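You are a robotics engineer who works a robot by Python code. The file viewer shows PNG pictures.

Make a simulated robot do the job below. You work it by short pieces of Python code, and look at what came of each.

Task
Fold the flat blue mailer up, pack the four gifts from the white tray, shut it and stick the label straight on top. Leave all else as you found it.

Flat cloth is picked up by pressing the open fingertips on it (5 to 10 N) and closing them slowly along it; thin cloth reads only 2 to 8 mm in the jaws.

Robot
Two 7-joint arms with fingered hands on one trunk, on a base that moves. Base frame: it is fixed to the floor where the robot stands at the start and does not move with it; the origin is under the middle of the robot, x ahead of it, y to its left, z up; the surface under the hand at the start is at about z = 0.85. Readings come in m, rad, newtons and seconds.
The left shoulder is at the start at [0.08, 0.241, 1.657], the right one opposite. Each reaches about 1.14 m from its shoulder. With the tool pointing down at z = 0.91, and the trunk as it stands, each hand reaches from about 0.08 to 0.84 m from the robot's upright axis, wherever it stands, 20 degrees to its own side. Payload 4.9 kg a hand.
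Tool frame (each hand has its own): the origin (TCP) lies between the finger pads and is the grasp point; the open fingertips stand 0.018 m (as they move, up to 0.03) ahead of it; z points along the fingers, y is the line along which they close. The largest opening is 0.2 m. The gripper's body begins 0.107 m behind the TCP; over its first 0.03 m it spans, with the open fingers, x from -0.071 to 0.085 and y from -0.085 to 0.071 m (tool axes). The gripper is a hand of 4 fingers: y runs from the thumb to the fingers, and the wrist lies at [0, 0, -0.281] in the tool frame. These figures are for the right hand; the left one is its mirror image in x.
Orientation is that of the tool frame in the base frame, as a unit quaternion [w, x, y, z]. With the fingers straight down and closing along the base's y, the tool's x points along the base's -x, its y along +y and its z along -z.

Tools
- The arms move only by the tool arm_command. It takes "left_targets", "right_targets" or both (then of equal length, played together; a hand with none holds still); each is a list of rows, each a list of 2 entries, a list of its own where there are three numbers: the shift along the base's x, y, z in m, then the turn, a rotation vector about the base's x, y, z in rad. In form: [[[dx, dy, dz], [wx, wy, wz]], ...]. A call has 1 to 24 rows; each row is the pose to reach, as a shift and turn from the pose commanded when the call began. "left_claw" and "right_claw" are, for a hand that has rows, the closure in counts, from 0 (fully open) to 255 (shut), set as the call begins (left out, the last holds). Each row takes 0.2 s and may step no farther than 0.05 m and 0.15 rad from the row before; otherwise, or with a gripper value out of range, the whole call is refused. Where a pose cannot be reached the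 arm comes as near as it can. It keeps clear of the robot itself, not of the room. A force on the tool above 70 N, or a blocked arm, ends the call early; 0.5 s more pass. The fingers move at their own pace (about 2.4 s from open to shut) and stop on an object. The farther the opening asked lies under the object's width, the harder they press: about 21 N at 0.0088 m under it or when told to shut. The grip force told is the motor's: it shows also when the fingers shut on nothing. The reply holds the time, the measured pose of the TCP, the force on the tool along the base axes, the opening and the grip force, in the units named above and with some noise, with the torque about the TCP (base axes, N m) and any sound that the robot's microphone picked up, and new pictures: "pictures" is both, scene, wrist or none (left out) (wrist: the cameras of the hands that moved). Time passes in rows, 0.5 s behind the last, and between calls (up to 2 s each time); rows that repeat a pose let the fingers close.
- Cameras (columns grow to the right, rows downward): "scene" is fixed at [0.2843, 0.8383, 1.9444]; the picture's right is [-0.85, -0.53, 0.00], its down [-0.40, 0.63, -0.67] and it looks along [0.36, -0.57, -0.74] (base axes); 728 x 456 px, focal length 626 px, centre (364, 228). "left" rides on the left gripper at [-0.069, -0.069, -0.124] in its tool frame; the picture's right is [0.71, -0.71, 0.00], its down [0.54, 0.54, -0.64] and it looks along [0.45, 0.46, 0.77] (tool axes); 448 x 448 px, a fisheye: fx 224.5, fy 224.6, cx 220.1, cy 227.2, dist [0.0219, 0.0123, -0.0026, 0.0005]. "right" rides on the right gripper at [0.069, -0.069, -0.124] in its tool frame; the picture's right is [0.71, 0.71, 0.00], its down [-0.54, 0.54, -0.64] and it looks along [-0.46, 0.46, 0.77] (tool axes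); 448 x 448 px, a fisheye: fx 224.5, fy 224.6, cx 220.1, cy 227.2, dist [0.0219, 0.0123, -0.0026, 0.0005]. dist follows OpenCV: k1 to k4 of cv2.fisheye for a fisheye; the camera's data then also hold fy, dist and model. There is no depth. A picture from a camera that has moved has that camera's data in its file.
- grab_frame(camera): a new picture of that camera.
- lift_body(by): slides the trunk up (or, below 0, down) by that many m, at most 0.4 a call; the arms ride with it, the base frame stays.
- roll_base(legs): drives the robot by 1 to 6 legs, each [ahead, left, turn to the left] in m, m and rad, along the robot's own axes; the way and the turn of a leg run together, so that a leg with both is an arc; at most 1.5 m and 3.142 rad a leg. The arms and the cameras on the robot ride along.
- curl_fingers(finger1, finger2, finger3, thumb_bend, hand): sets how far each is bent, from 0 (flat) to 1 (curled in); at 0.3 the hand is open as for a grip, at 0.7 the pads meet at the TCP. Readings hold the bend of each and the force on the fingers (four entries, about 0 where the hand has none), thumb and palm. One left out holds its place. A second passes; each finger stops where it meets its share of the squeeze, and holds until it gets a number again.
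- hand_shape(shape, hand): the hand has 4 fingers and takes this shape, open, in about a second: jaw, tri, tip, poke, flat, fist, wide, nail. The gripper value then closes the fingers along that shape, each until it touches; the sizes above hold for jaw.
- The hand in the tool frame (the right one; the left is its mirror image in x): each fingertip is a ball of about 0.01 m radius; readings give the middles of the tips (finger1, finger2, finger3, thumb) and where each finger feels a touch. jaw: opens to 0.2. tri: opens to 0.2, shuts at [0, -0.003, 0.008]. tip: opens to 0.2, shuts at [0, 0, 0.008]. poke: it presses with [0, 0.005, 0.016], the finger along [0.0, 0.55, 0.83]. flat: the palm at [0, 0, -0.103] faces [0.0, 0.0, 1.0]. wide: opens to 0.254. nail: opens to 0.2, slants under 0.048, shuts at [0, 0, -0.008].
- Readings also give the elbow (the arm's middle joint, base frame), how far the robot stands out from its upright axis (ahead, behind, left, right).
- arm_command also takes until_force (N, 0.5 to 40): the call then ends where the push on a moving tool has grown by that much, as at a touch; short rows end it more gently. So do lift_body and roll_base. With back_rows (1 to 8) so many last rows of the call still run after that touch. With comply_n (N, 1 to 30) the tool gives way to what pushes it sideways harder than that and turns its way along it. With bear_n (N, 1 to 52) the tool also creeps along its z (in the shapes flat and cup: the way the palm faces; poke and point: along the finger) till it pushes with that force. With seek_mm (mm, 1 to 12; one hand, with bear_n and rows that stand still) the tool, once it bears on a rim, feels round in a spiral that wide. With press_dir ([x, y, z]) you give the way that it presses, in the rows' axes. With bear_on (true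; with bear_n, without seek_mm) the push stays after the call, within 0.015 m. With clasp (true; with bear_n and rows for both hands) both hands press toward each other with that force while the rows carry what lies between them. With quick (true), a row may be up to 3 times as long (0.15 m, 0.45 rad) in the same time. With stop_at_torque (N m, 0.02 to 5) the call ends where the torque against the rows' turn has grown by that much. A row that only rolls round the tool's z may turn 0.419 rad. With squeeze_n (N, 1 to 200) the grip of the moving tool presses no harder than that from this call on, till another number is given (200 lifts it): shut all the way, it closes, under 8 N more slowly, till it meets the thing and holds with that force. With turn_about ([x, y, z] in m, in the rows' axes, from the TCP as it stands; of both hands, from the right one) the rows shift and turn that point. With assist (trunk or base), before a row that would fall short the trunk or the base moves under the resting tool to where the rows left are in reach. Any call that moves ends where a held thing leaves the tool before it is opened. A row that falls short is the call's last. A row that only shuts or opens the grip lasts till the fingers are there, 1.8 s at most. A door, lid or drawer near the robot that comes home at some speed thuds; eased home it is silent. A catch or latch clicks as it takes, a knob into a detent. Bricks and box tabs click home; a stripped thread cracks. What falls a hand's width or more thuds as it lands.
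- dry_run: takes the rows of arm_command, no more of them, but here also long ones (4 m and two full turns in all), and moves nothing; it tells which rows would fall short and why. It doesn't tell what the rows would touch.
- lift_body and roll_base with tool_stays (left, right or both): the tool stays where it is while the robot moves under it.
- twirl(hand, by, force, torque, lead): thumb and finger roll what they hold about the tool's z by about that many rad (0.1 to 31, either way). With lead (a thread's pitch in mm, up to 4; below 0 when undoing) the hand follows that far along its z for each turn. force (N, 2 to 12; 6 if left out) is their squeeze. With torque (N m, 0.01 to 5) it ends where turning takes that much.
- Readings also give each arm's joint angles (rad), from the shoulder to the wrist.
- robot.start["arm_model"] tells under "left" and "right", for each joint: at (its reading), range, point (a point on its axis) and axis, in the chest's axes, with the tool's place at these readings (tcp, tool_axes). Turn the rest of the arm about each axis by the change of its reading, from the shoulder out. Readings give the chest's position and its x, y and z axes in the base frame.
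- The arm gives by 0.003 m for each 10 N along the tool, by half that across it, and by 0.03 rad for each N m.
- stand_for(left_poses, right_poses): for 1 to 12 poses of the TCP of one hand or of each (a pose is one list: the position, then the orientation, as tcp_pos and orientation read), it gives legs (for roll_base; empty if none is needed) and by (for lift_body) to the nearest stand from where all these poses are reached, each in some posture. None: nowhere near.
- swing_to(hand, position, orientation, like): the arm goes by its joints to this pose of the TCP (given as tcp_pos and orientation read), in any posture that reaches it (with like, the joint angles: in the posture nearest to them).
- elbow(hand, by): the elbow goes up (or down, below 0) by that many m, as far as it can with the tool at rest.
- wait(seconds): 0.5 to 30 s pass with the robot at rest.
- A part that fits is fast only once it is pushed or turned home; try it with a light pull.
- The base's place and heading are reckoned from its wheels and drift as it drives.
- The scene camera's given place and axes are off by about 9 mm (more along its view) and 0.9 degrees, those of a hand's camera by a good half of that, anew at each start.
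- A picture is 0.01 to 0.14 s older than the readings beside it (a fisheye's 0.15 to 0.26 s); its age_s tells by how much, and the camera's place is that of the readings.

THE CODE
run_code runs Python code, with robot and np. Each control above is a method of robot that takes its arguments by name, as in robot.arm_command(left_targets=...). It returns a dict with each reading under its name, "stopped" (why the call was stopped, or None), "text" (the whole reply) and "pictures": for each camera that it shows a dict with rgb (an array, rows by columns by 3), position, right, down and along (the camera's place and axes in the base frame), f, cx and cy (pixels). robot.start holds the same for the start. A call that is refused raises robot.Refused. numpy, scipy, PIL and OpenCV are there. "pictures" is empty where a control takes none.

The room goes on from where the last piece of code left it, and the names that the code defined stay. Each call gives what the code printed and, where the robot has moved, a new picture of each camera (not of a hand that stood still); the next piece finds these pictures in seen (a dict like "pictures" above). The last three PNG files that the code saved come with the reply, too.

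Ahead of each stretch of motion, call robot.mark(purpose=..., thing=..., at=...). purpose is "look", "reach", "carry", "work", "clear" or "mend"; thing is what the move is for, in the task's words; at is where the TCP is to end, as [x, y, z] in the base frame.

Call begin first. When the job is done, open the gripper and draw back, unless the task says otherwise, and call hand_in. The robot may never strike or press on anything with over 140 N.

Request:
begin()

```text
The code runs in /workdir/runs/start0.
t: 0.0
left_tcp_pos: [0.6523, 0.1814, 1.0636]
left_orientation: [-0.001, -0.001, 1.0, -0.001]
left_force: [-0.8, -0.1, 0.3]
left_moment: [-0.01, -0.01, -0.02]
left_grip_width: 0.1998
left_gripper_force: 0.0
left_shape: jaw
left_bend: [0.3, 0.3, 0.3, 0.3]
left_finger forces: [0.1, 0.1, 0.0, 0.0, 0.0, 0.0]
left_fingertips: [[-0.1095, 0.0002, 0.0079], [0.0001, 0.1104, 0.0078], [0.1098, -0.0002, 0.0076], [0.0001, -0.1097, 0.0083]]
left_joint angles: [-0.159, 0.297, 0.072, 1.632, -0.023, -1.925, 1.653]
left_elbow: [0.2447, 0.2172, 1.2416]
right_tcp_pos: [0.5511, -0.3937, 1.0763]
right_orientation: [-0.001, 0.0, 1.0, -0.001]
right_force: [-0.2, -0.1, 0.0]
right_moment: [0.0, 0.02, 0.01]
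right_grip_width: 0.2001
right_gripper_force: 0.0
right_shape: jaw
right_bend: [0.3, 0.3, 0.3, 0.3]
right_finger forces: [0.0, 0.1, 0.1, 0.0, 0.1, 0.0]
right_fingertips: [[0.1094, 0.0002, 0.0079], [0.0001, 0.1093, 0.0084], [-0.1095, -0.0003, 0.0074], [-0.0007, -0.1092, 0.0085]]
right_joint angles: [0.541, 0.138, -0.251, 1.881, 0.038, -2.012, -1.847]
right_elbow: [0.1713, -0.2837, 1.2197]
trunk travel left (down, up): [-0.675, 0.165]
robot x, y, heading: [0.0048, -0.0037, -0.005]
stands out: [0.773, 0.3, 0.329, 0.514]
chest position: [0.0058, -0.0014, 1.6579]
chest axes: [[1.0, 0.0, -0.0036], [0.0, 1.0, 0.0007], [0.0036, -0.0007, 1.0]]
at 0 s; pictures: scene, right, left
```

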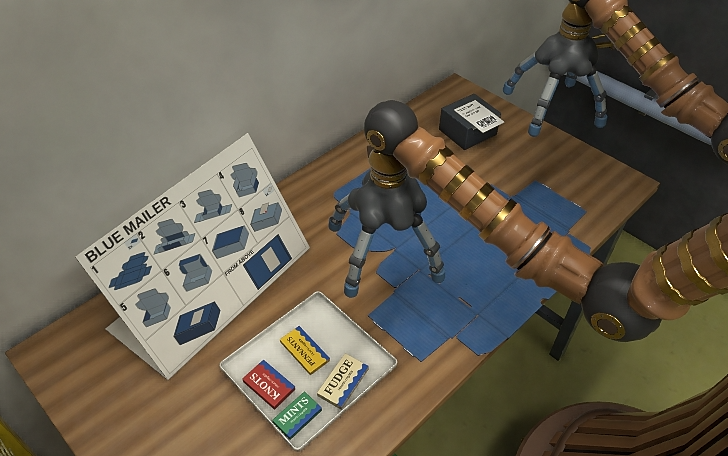

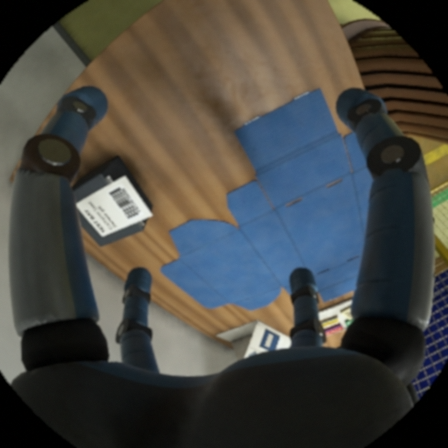

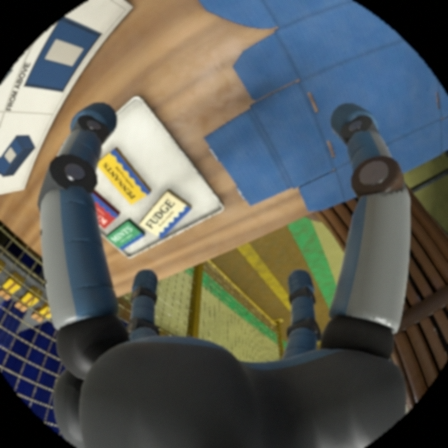

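```python
import cv2, json
from PIL import Image
print(robot.start.keys())
P=robot.start['pictures']
for k,v in P.items():
    print(k,{a:(b if a!='rgb' else b.shape) for a,b in v.items()})
print(robot.start['text'])
print(robot.start['arm_model'])
def up(img,box,s,name):
    x0,y0,x1,y1=box
    im=Image.fromarray(img[y0:y1,x0:x1]).resize(((x1-x0)*s,(y1-y0)*s),Image.LANCZOS)
    im.save(name)
up(P['scene']['rgb'],(60,120,330,390),4,'card.png')
up(P['scene']['rgb'],(310,60,620,380),4,'box.png')
up(P['right']['rgb'],(0,0,448,448),3,'r.png')
```

```text
dict_keys(['stopped', 'text', 't', 'left_tcp_pos', 'left_orientation', 'left_force', 'left_moment', 'left_grip_width', 'left_gripper_force', 'left_shape', 'left_bend', 'left_finger forces', 'left_fingertips', 'left_joint angles', 'left_elbow', 'right_tcp_pos', 'right_orientation', 'right_force', 'right_moment', 'right_grip_width', 'right_gripper_force', 'right_shape', 'right_bend', 'right_finger forces', 'right_fingertips', 'right_joint angles', 'right_elbow', 'trunk travel left (down, up)', 'robot x, y, heading', 'stands out', 'chest position', 'chest axes', 'pictures', 'arm_model'])
scene {'position': array([0.2843, 0.8383, 1.9444]), 'right': array([-0.8459, -0.5333,  0.    ]), 'down': array([-0.3953,  0.627 , -0.6713]), 'along': array([ 0.358 , -0.5678, -0.7412]), 'f': 626.4, 'cx': 364.0, 'cy': 228.0, 'age_s': 0.083, 'rgb': (456, 728, 3)}
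right {'position': array([ 0.4827, -0.4622,  1.2006]), 'right': array([-7.061e-01,  7.081e-01,  7.000e-04]), 'down': array([0.5426, 0.5404, 0.6431]), 'along': array([ 0.455 ,  0.4545, -0.7657]), 'f': 224.5, 'cx': 220.1, 'cy': 227.2, 'fy': 224.6, 'dist': array([ 0.0219,  0.0123, -0.0026,  0.0005]), 'model': 'fisheye', 'age_s': 0.236, 'rgb': (448, 448, 3)}
left {'position': array([0.7229, 0.1131, 1.1864]), 'right': array([-7.086e-01, -7.057e-01, -4.000e-04]), 'down': array([-0.5403,  0.542 ,  0.6437]), 'along': array([-0.454 ,  0.4563, -0.7653]), 'f': 224.5, 'cx': 220.1, 'cy': 227.2, 'fy': 224.6, 'dist': array([ 0.0219,  0.0123, -0.0026,  0.0005]), 'model': 'fisheye', 'age_s': 0.239, 'rgb': (448, 448, 3)}
t: 0.0
left_tcp_pos: [0.6523, 0.1814, 1.0636]
left_orientation: [-0.001, -0.001, 1.0, -0.001]
left_force: [-0.8, -0.1, 0.3]
left_moment: [-0.01, -0.01, -0.02]
left_grip_width: 0.1998
left_gripper_force: 0.0
left_shape: jaw
left_bend: [0.3, 0.3, 0.3, 0.3]
left_finger forces: [0.1, 0.1, 0.0, 0.0, 0.0, 0.0]
left_fingertips: [[-0.1095, 0.0002, 0.0079], [0.0001, 0.1104, 0.0078], [0.1098, -0.0002, 0.0076], [0.0001, -0.1097, 0.0083]]
left_joint angles: [-0.159, 0.297, 0.072, 1.632, -0.023, -1.925, 1.653]
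left_elbow: [0.2447, 0.2172, 1.2416]
right_tcp_pos: [0.5511, -0.3937, 1.0763]
right_orientation: [-0.001, 0.0, 1.0, -0.001]
right_force: [-0.2, -0.1, 0.0]
right_moment: [0.0, 0.02, 0.01]
right_grip_width: 0.2001
right_gripper_force: 0.0
right_shape: jaw
right_bend: [0.3, 0.3, 0.3, 0.3]
right_finger forces: [0.0, 0.1, 0.1, 0.0, 0.1, 0.0]
right_fingertips: [[0.1094, 0.0002, 0.0079], [0.0001, 0.1093, 0.0084], [-0.1095, -0.0003, 0.0074], [-0.0007, -0.1092, 0.0085]]
right_joint angles: [0.541, 0.138, -0.251, 1.881, 0.038, -2.012, -1.847]
right_elbow: [0.1713, -0.2837, 1.2197]
trunk travel left (down, up): [-0.675, 0.165]
robot x, y, heading: [0.0048, -0.0037, -0.005]
stands out: [0.773, 0.3, 0.329, 0.514]
chest position: [0.0058, -0.0014, 1.6579]
chest axes: [[1.0, 0.0, -0.0036], [0.0, 1.0, 0.0007], [0.0036, -0.0007, 1.0]]
{'left': {'at': [-0.15813, 0.29618, 0.07069, 1.63223, -0.02234, -1.9251, 1.65352], 'range': [[-1.8675, 1.8675], [-1.15192, 2.16421], [-2.56563, 2.56563], [0.03491, 2.56563], [-2.86234, 2.86234], [-2.00713, 2.00713], [-3.00197, 3.00197]], 'point': [[0.0736, 0.2421, 0.1106], [0.074, 0.242, 0.0003], [0.1132, 0.2358, -0.1279], [0.2439, 0.2179, -0.4148], [0.3816, 0.2055, -0.4069], [0.6433, 0.1838, -0.3079], [0.6438, 0.1838, -0.3779]], 'axis': [[-0.0036, 0.0007, 1.0], [-0.1575, -0.9875, 0.0001], [-0.2917, 0.0466, 0.9554], [-0.0905, -0.9957, 0.021], [-0.9325, 0.0773, -0.3527], [-0.0827, -0.9966, 0.0001], [-0.0062, 0.0007, 1.0]], 'slides': [False, False, False, False, False, False, False], 'tcp': [0.6451, 0.1836, -0.5886], 'tool_axes': [[-1.0, 0.0001, -0.0062], [0.0001, 1.0, -0.0007], [0.0062, -0.0007, -1.0]]}, 'right': {'at': [0.54192, 0.13858, -0.25185, 1.88129, 0.03875, -2.01271, -1.84656], 'range': [[-1.8675, 1.8675], [-1.15192, 2.16421], [-2.56563, 2.56563], [0.03491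, 2.56563], [-2.86234, 2.86234], [-2.00713, 2.00713], [-3.00197, 3.00197]], 'point': [[0.0736, -0.2398, 0.1109], [0.074, -0.2398, 0.0006], [0.0904, -0.2495, -0.1322], [0.1678, -0.2836, -0.4364], [0.2992, -0.3225, -0.4165], [0.5426, -0.3915, -0.2949], [0.543, -0.3915, -0.3649]], 'axis': [[0.0036, -0.0007, -1.0], [-0.5157, -0.8568, -0.0013], [0.1219, -0.0719, -0.9899], [-0.2882, -0.957, 0.034], [0.8672, -0.2458, 0.4332], [-0.2723, -0.9622, -0.0009], [0.006, -0.0008, -1.0]], 'slides': [False, False, False, False, False, False, False], 'tcp': [0.5443, -0.3917, -0.5756], 'tool_axes': [[-1.0, 0.0, -0.006], [0.0, 1.0, -0.0008], [0.006, -0.0008, -1.0]]}}
at 0 s; pictures: card.png, box.png, r.png
```

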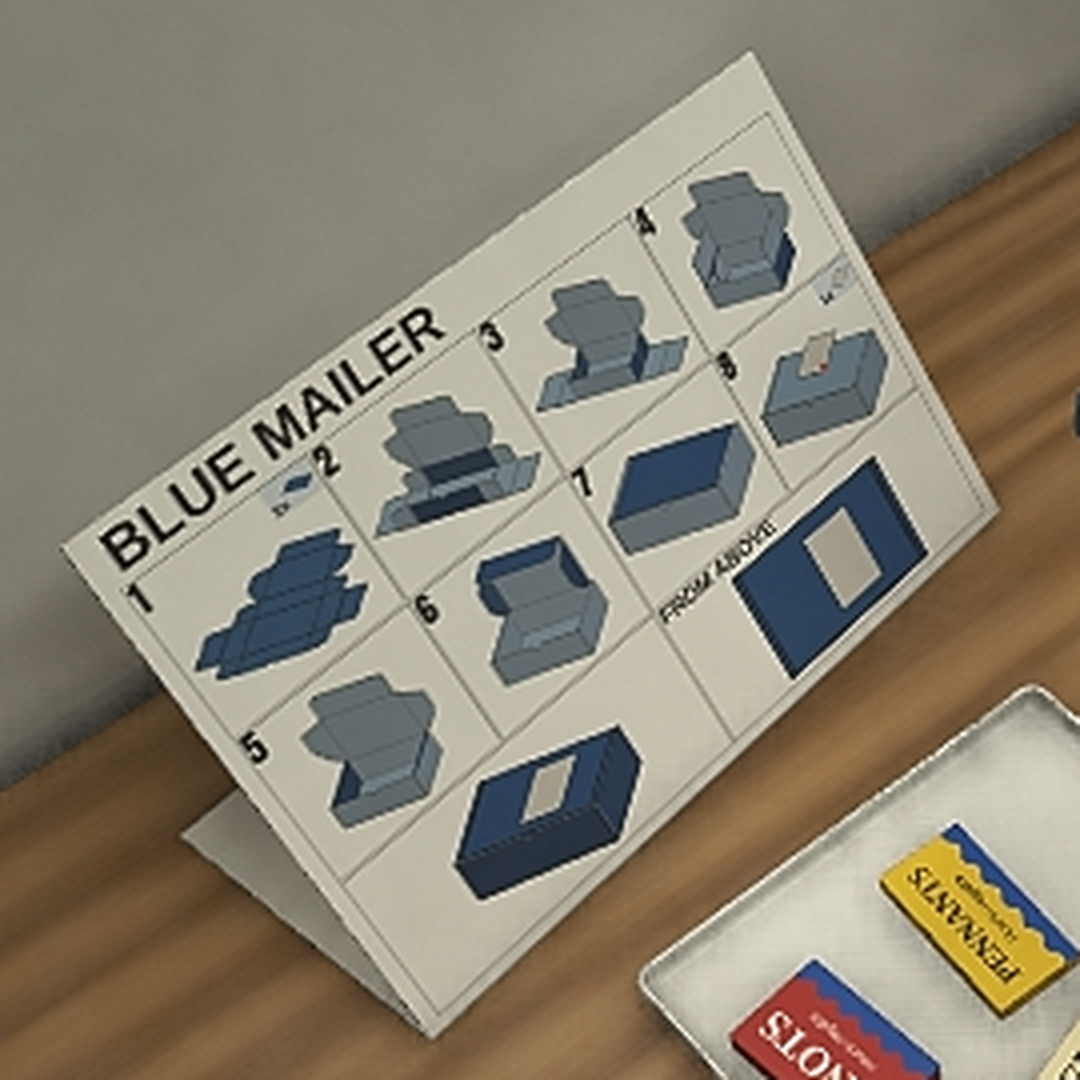

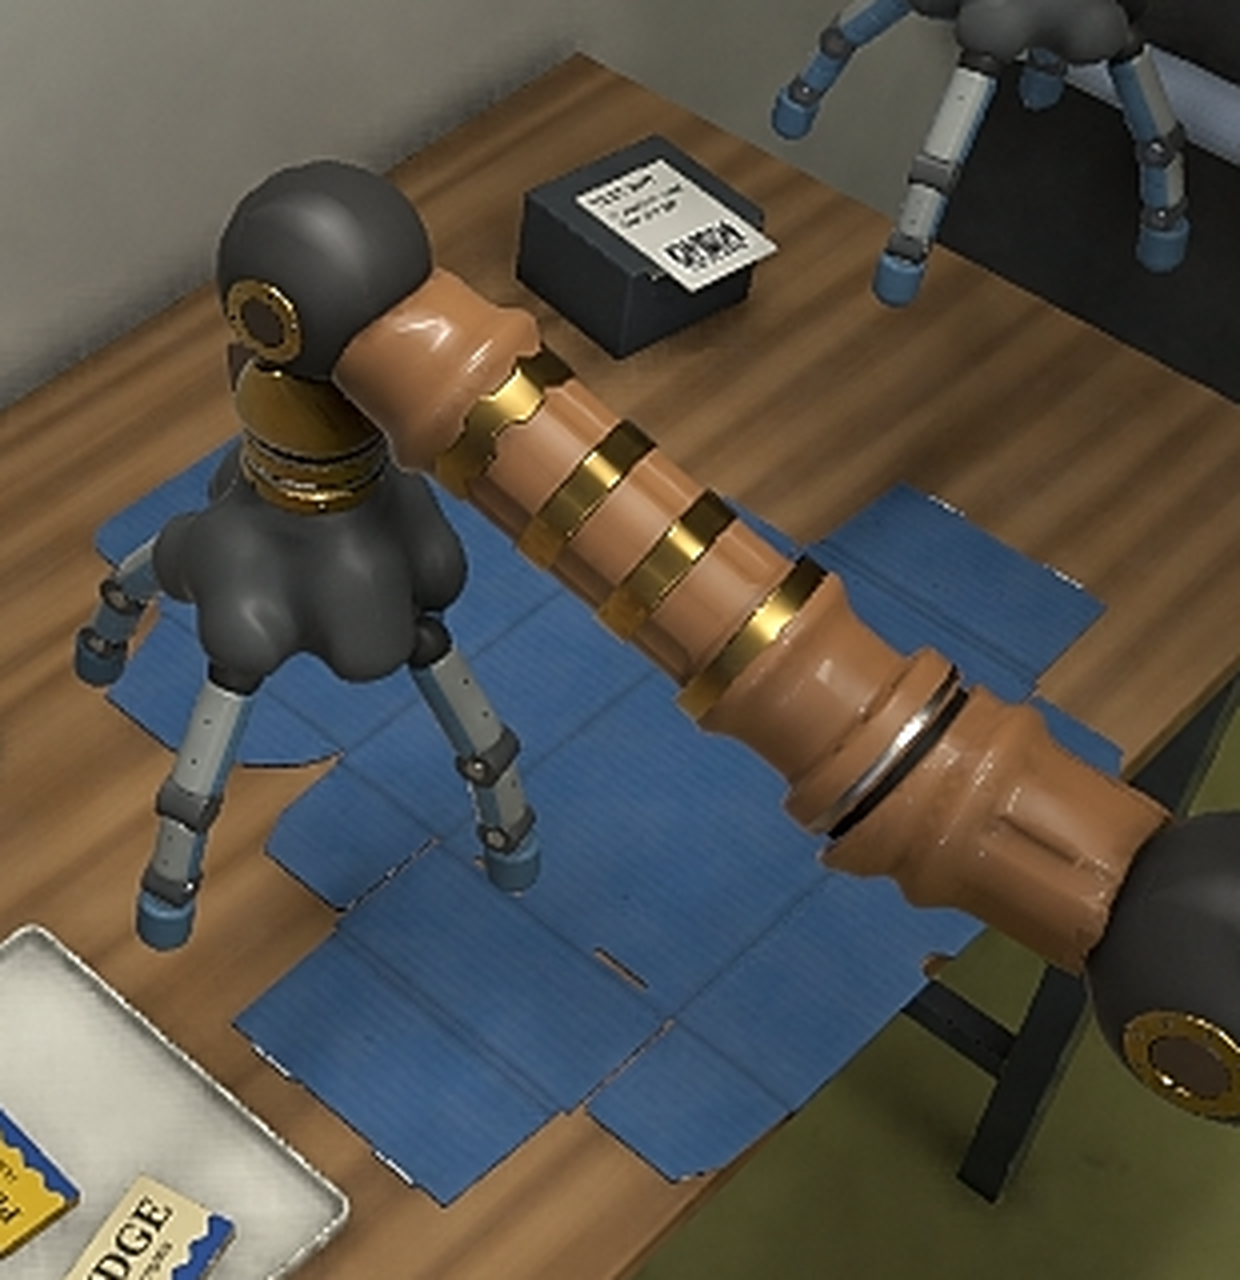

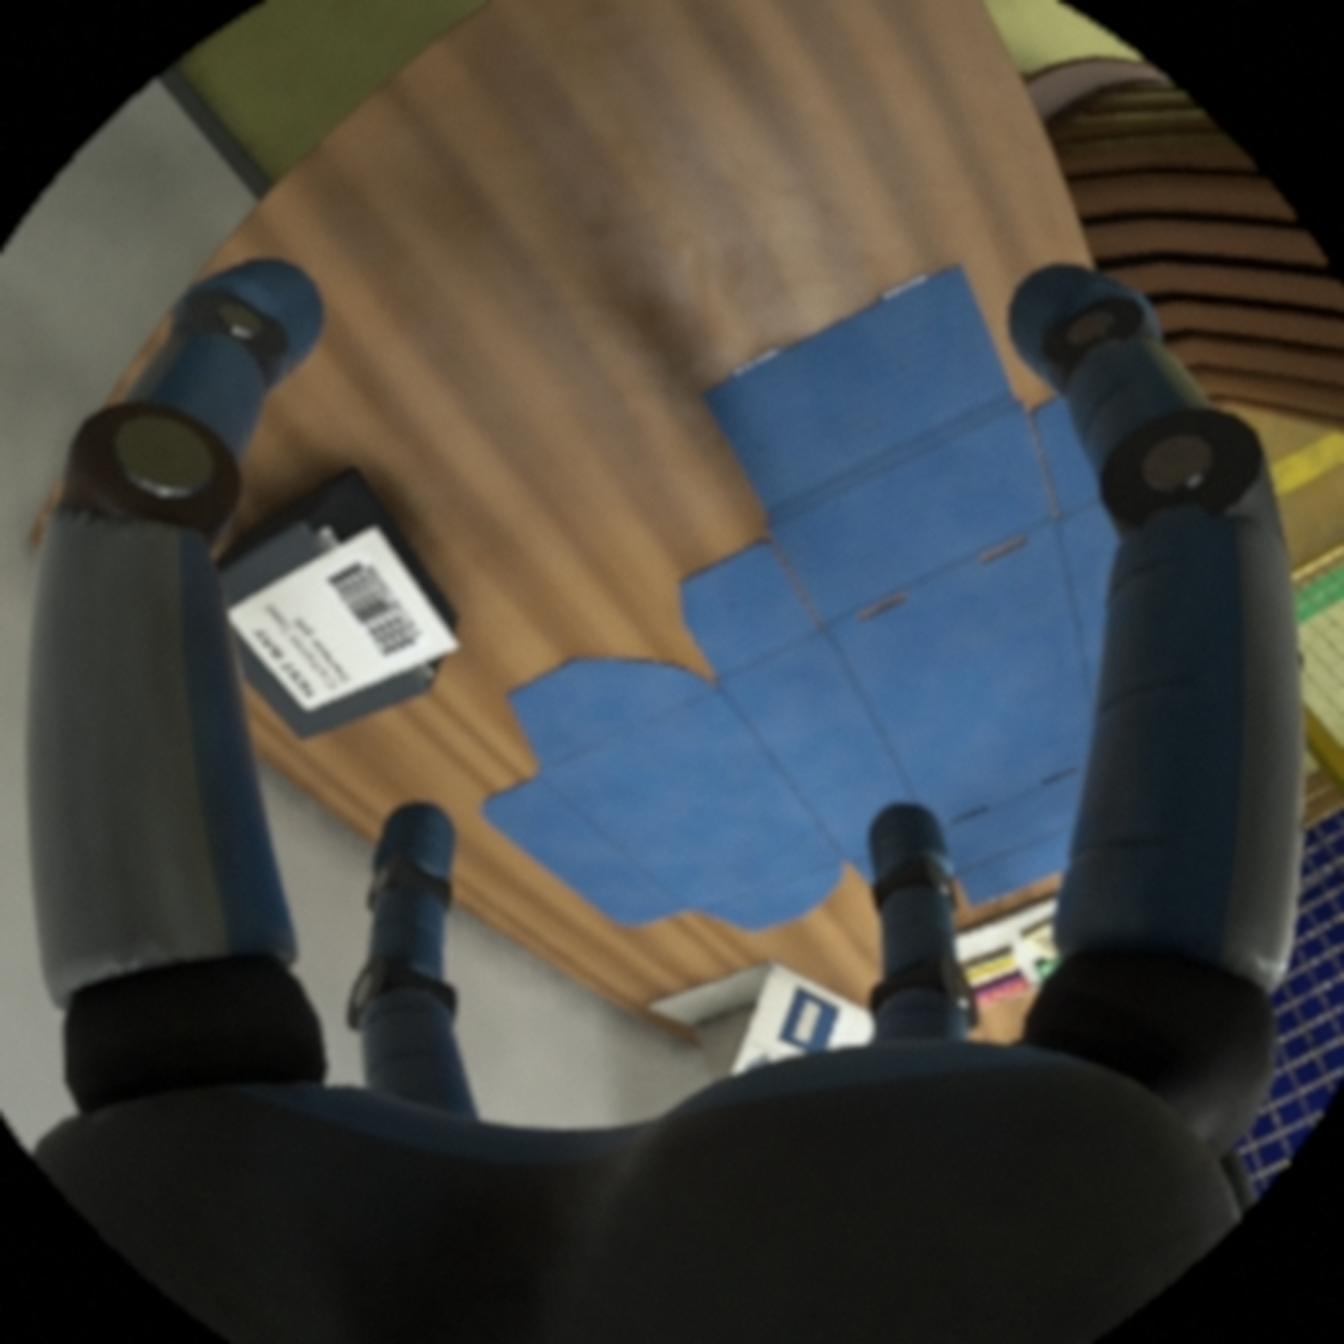

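```python
from scipy.spatial.transform import Rotation as Rot
def grab(cam,n=1):
    ims=[]
    for i in range(n):
        r=robot.grab_frame(camera=cam)
        p=r['pictures'][cam]
        ims.append(p['rgb'].astype(np.float32))
    p=dict(p); p['rgb']=np.clip(np.mean(ims,0),0,255).astype(np.uint8)
    return p
def proj(c,X):
    X=np.asarray(X,float); d=X-c['position']
    x=d@c['right']; y=d@c['down']; z=d@c['along']
    if c.get('model')=='fisheye':
        r=np.hypot(x,y); th=np.arctan2(r,z); k=c['dist']
        td=th*(1+k[0]*th**2+k[1]*th**4+k[2]*th**6+k[3]*th**8)
        s=td/np.maximum(r,1e-9)
        return np.stack([c['cx']+c['f']*x*s,c['cy']+c['fy']*y*s],-1)
    return np.stack([c['cx']+c['f']*x/z,c['cy']+c['f']*y/z],-1)
def ray(c,u,v):
    if c.get('model')=='fisheye':
        a=(u-c['cx'])/c['f']; b=(v-c['cy'])/c['fy']; td=np.hypot(a,b); th=td; k=c['dist']
        for i in range(20): th=td/(1+k[0]*th**2+k[1]*th**4+k[2]*th**6+k[3]*th**8)
        d=np.array([a/td*np.sin(th),b/td*np.sin(th),np.cos(th)])
    else:
        d=np.array([(u-c['cx'])/c['f'],(v-c['cy'])/c['f'],1.]); d/=np.linalg.norm(d)
    return d[0]*c['right']+d[1]*c['down']+d[2]*c['along']
def hit(c,u,v,z=0.85):
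    d=ray(c,u,v); return c['position']+d*(z-c['position'][2])/d[2]
def ortho(c,z=0.85,xr=(0.25,1.0),yr=(-0.55,0.65),res=0.001,grid=0.05,name=None,gain=1.0):
    xs=np.arange(xr[1],xr[0],-res); ys=np.arange(yr[1],yr[0],-res)
    X,Y=np.meshgrid(xs,ys,indexing='ij')
    uv=proj(c,np.stack([X,Y,np.full_like(X,z)],-1)).astype(np.float32)
    im=cv2.remap(c['rgb'],uv[...,0],uv[...,1],cv2.INTER_CUBIC)
    im=np.clip(im.astype(float)*gain,0,255).astype(np.uint8)
    if grid:
        for x in np.arange(np.ceil(xr[0]/grid)*grid,xr[1],grid):
            r=int(round((xr[1]-x)/res)); cv2.line(im,(0,r),(12,r),(255,255,0),1); cv2.putText(im,'%.2f'%x,(14,r+4),0,0.4,(255,255,0),1)
            for y in np.arange(np.ceil(yr[0]/grid)*grid,yr[1],grid):
                cc=int(round((yr[1]-y)/res)); cv2.circle(im,(cc,r),1,(255,255,0),-1)
        for y in np.arange(np.ceil(yr[0]/grid)*grid,yr[1],grid):
            cc=int(round((yr[1]-y)/res)); cv2.line(im,(cc,0),(cc,12),(255,255,0),1); cv2.putText(im,'%.2f'%y,(cc-16,24),0,0.4,(255,255,0),1)
    if name: Image.fromarray(im).save(name)
    return im
S0=grab('scene',6); R0=grab('right',6); L0=grab('left',6)
ortho(S0,name='a.png',gain=1.3); ortho(R0,name='b.png');ortho(L0,name='c.png');
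```

```text
at 0 s; pictures: a.png, b.png, c.png
```

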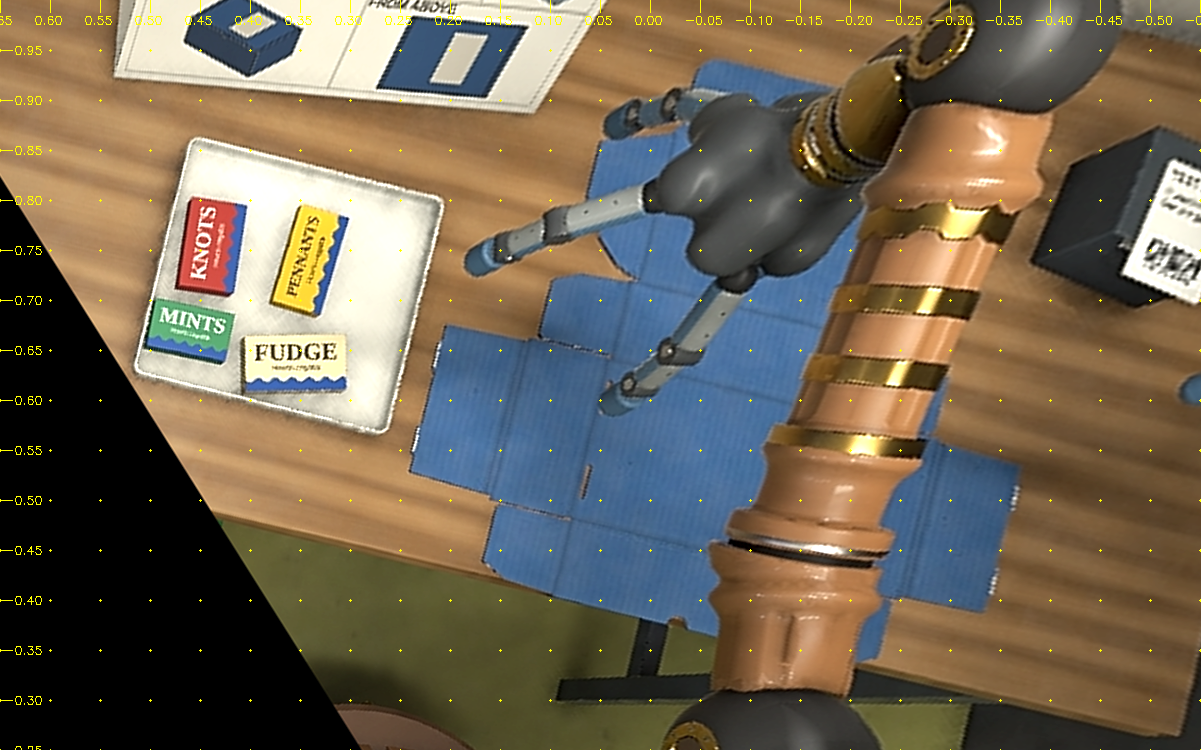

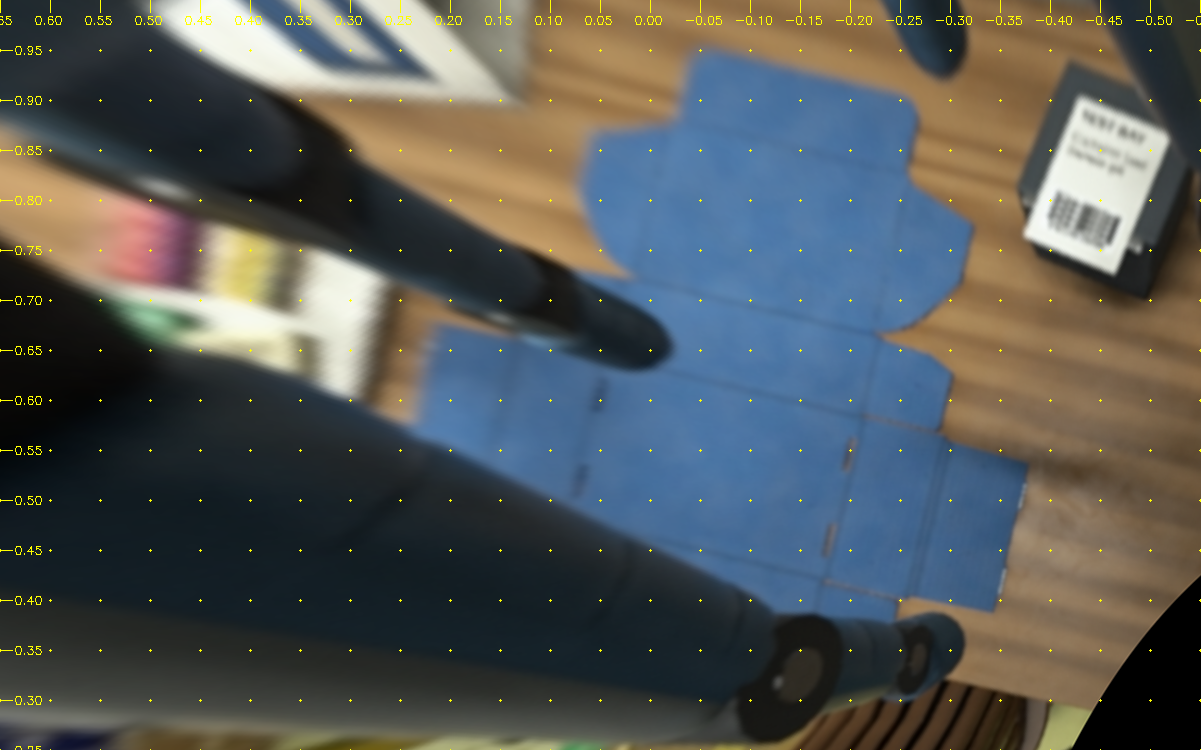

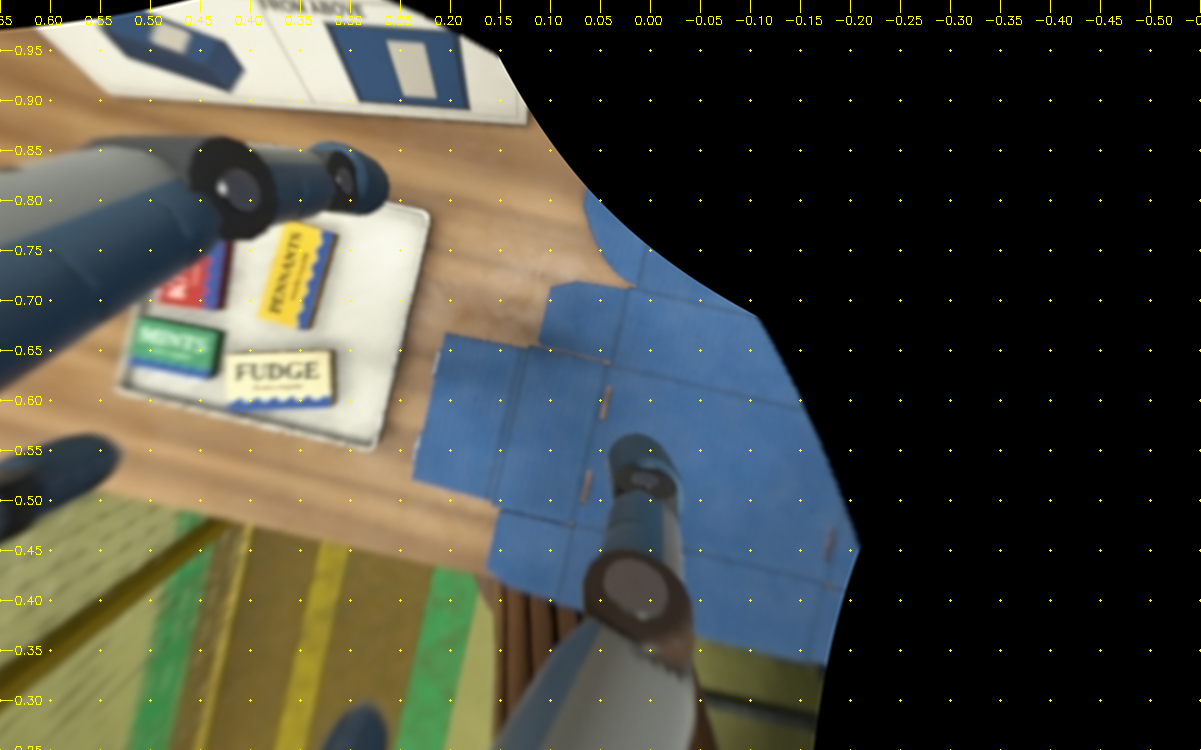

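```python
S0=grab('scene',16)
src=np.float32([[60+62/4,120+548/4],[60+752/4,120+50/4],[60+998/4,120+512/4],[60+432/4,120+1036/4]])-0.375
dst=np.float32([[0,0],[1500,0],[1500,1060],[0,1060]])
H=cv2.getPerspectiveTransform(src,dst)
im=cv2.warpPerspective(S0['rgb'],H,(1500,1060),flags=cv2.INTER_LANCZOS4)
im=np.clip(im*1.35,0,255).astype(np.uint8)
Image.fromarray(im).save('a.png')
up(np.clip(S0['rgb']*1.5,0,255).astype(np.uint8),(420,75,530,165),10,'b.png')
up(np.clip(S0['rgb']*1.5,0,255).astype(np.uint8),(360,230,570,370),7,'c.png')
```

```text
at 0 s; pictures: a.png, b.png, c.png
```

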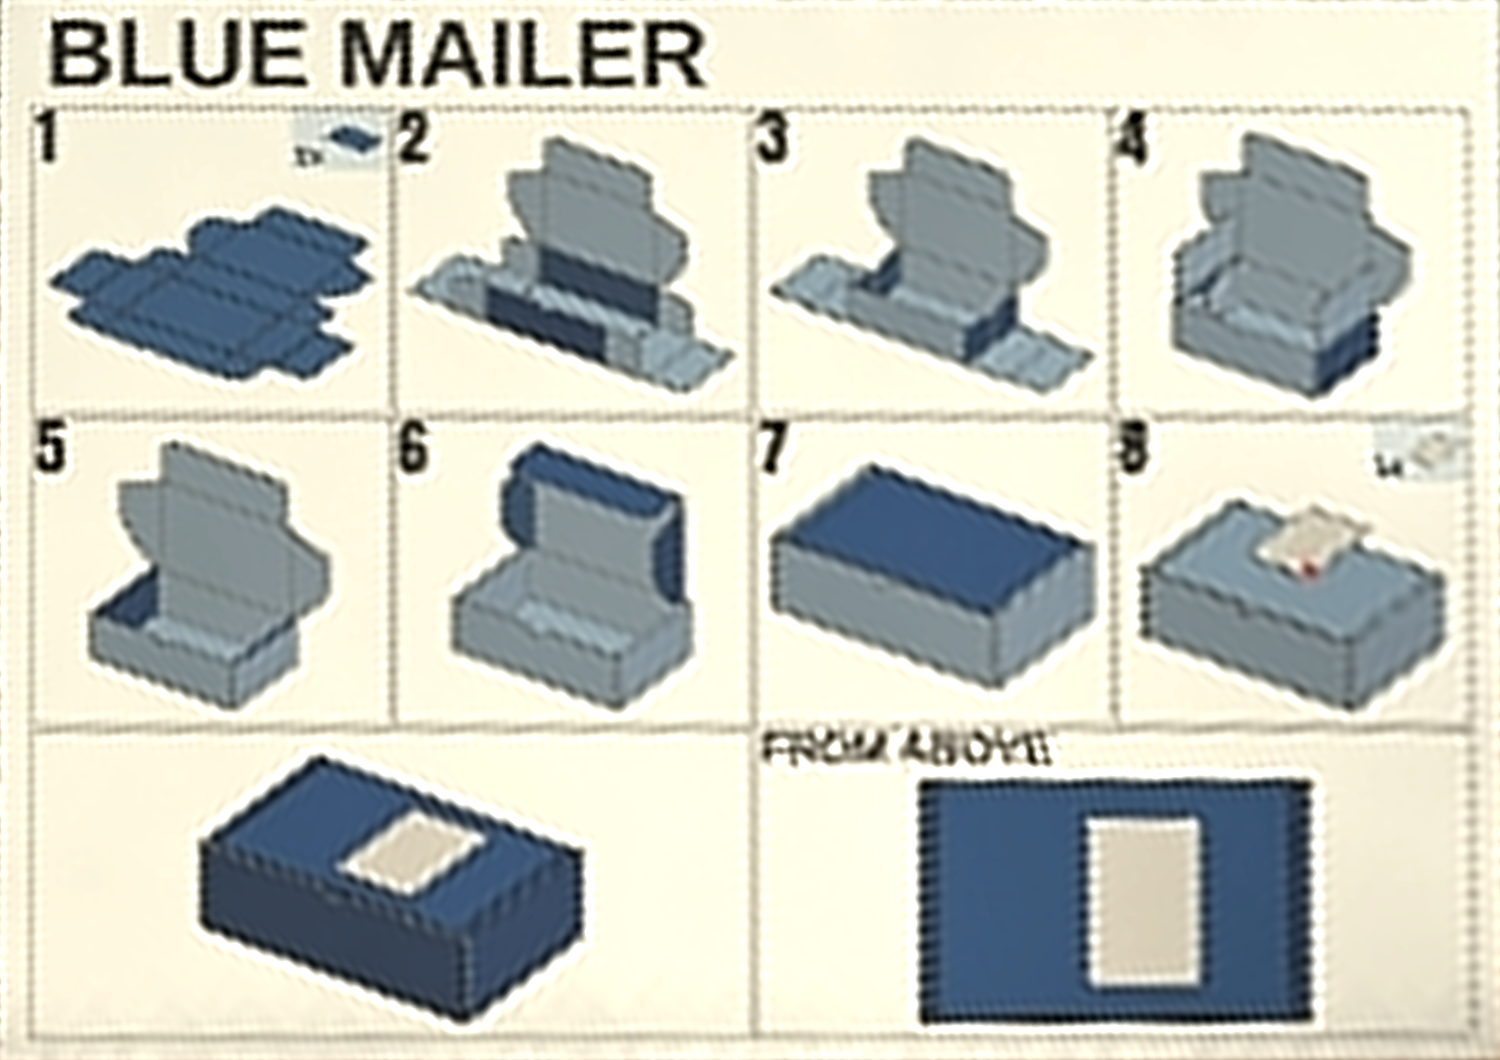

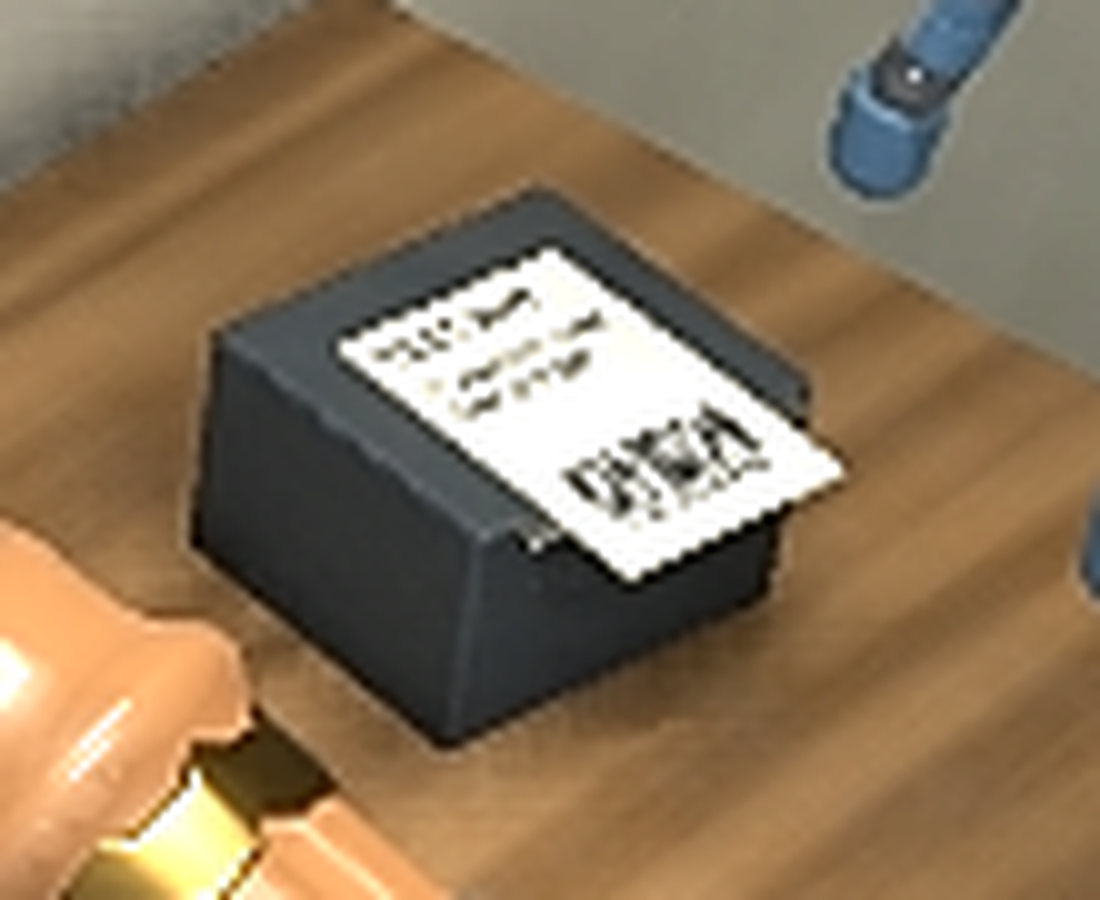

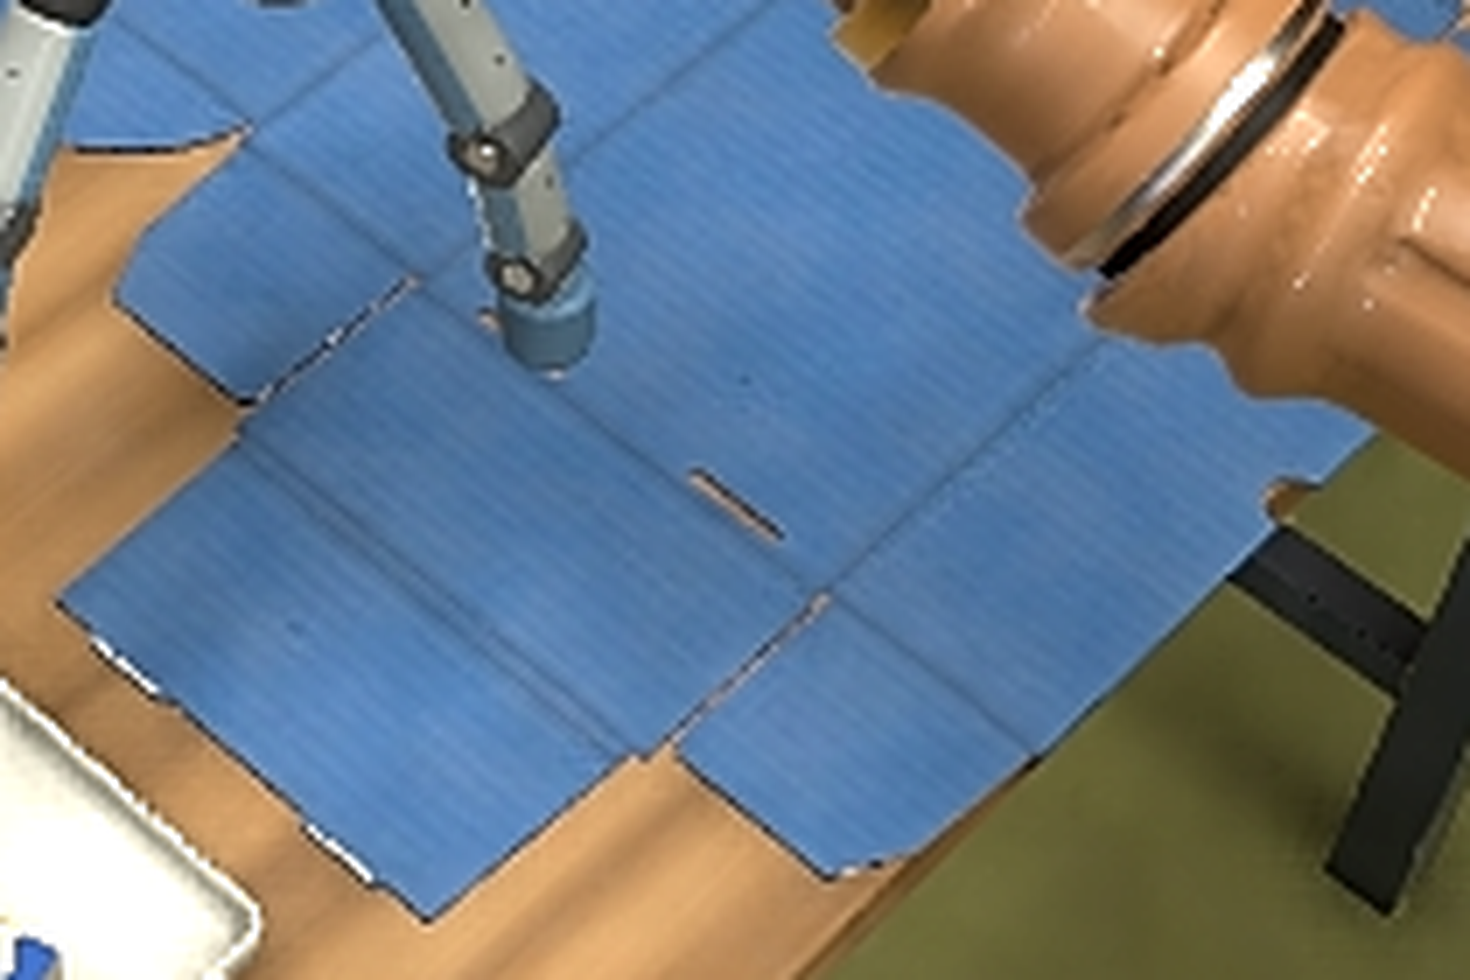

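```python
import time
R0=grab('right',10); L0=grab('left',10)
class Fr:
    def __init__(s,x,y,th,z=0.85):
        s.o=np.array([x,y,z]); s.th=th; s.R=Rot.from_euler('z',th).as_matrix()
    def w(s,p): return np.asarray(p,float)@s.R.T+s.o
    def l(s,p): return (np.asarray(p,float)-s.o)@s.R
B=Fr(0.527,-0.068,np.radians(-13))
def orthoB(c,B,z=0.0,xr=(-0.2,0.44),yr=(-0.33,0.33),res=0.0005,grid=0.02,name=None,gain=1.0,lab=2):
    xs=np.arange(xr[1],xr[0],-res); ys=np.arange(yr[1],yr[0],-res)
    X,Y=np.meshgrid(xs,ys,indexing='ij')
    uv=proj(c,B.w(np.stack([X,Y,np.full_like(X,z)],-1))).astype(np.float32)
    im=cv2.remap(c['rgb'],uv[...,0],uv[...,1],cv2.INTER_CUBIC)
    im=np.clip(im.astype(float)*gain,0,255).astype(np.uint8)
    if grid:
        for i in range(int(np.ceil(xr[0]/grid)),int(np.floor(xr[1]/grid))+1):
            x=i*grid; r=int(round((xr[1]-x)/res))
            if i%lab==0: cv2.putText(im,'%d'%round(x*1000),(2,r+4),0,0.45,(255,255,0),1)
            for j in range(int(np.ceil(yr[0]/grid)),int(np.floor(yr[1]/grid))+1):
                cc=int(round((yr[1]-j*grid)/res)); cv2.circle(im,(cc,r),1,(255,255,0) if (i%5 or j%5) else (255,0,0),-1)
        for j in range(int(np.ceil(yr[0]/grid)),int(np.floor(yr[1]/grid))+1):
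            cc=int(round((yr[1]-j*grid)/res))
            if j%lab==0: cv2.putText(im,'%d'%round(j*grid*1000),(cc-14,14),0,0.45,(255,255,0),1)
    if name: Image.fromarray(im).save(name)
    return im
orthoB(S0,B,name='a.png',gain=1.5);orthoB(R0,B,name='b.png',gain=1.3);orthoB(L0,B,name='c.png',gain=1.3);
```

```text
at 0 s; pictures: a.png, b.png, c.png
```

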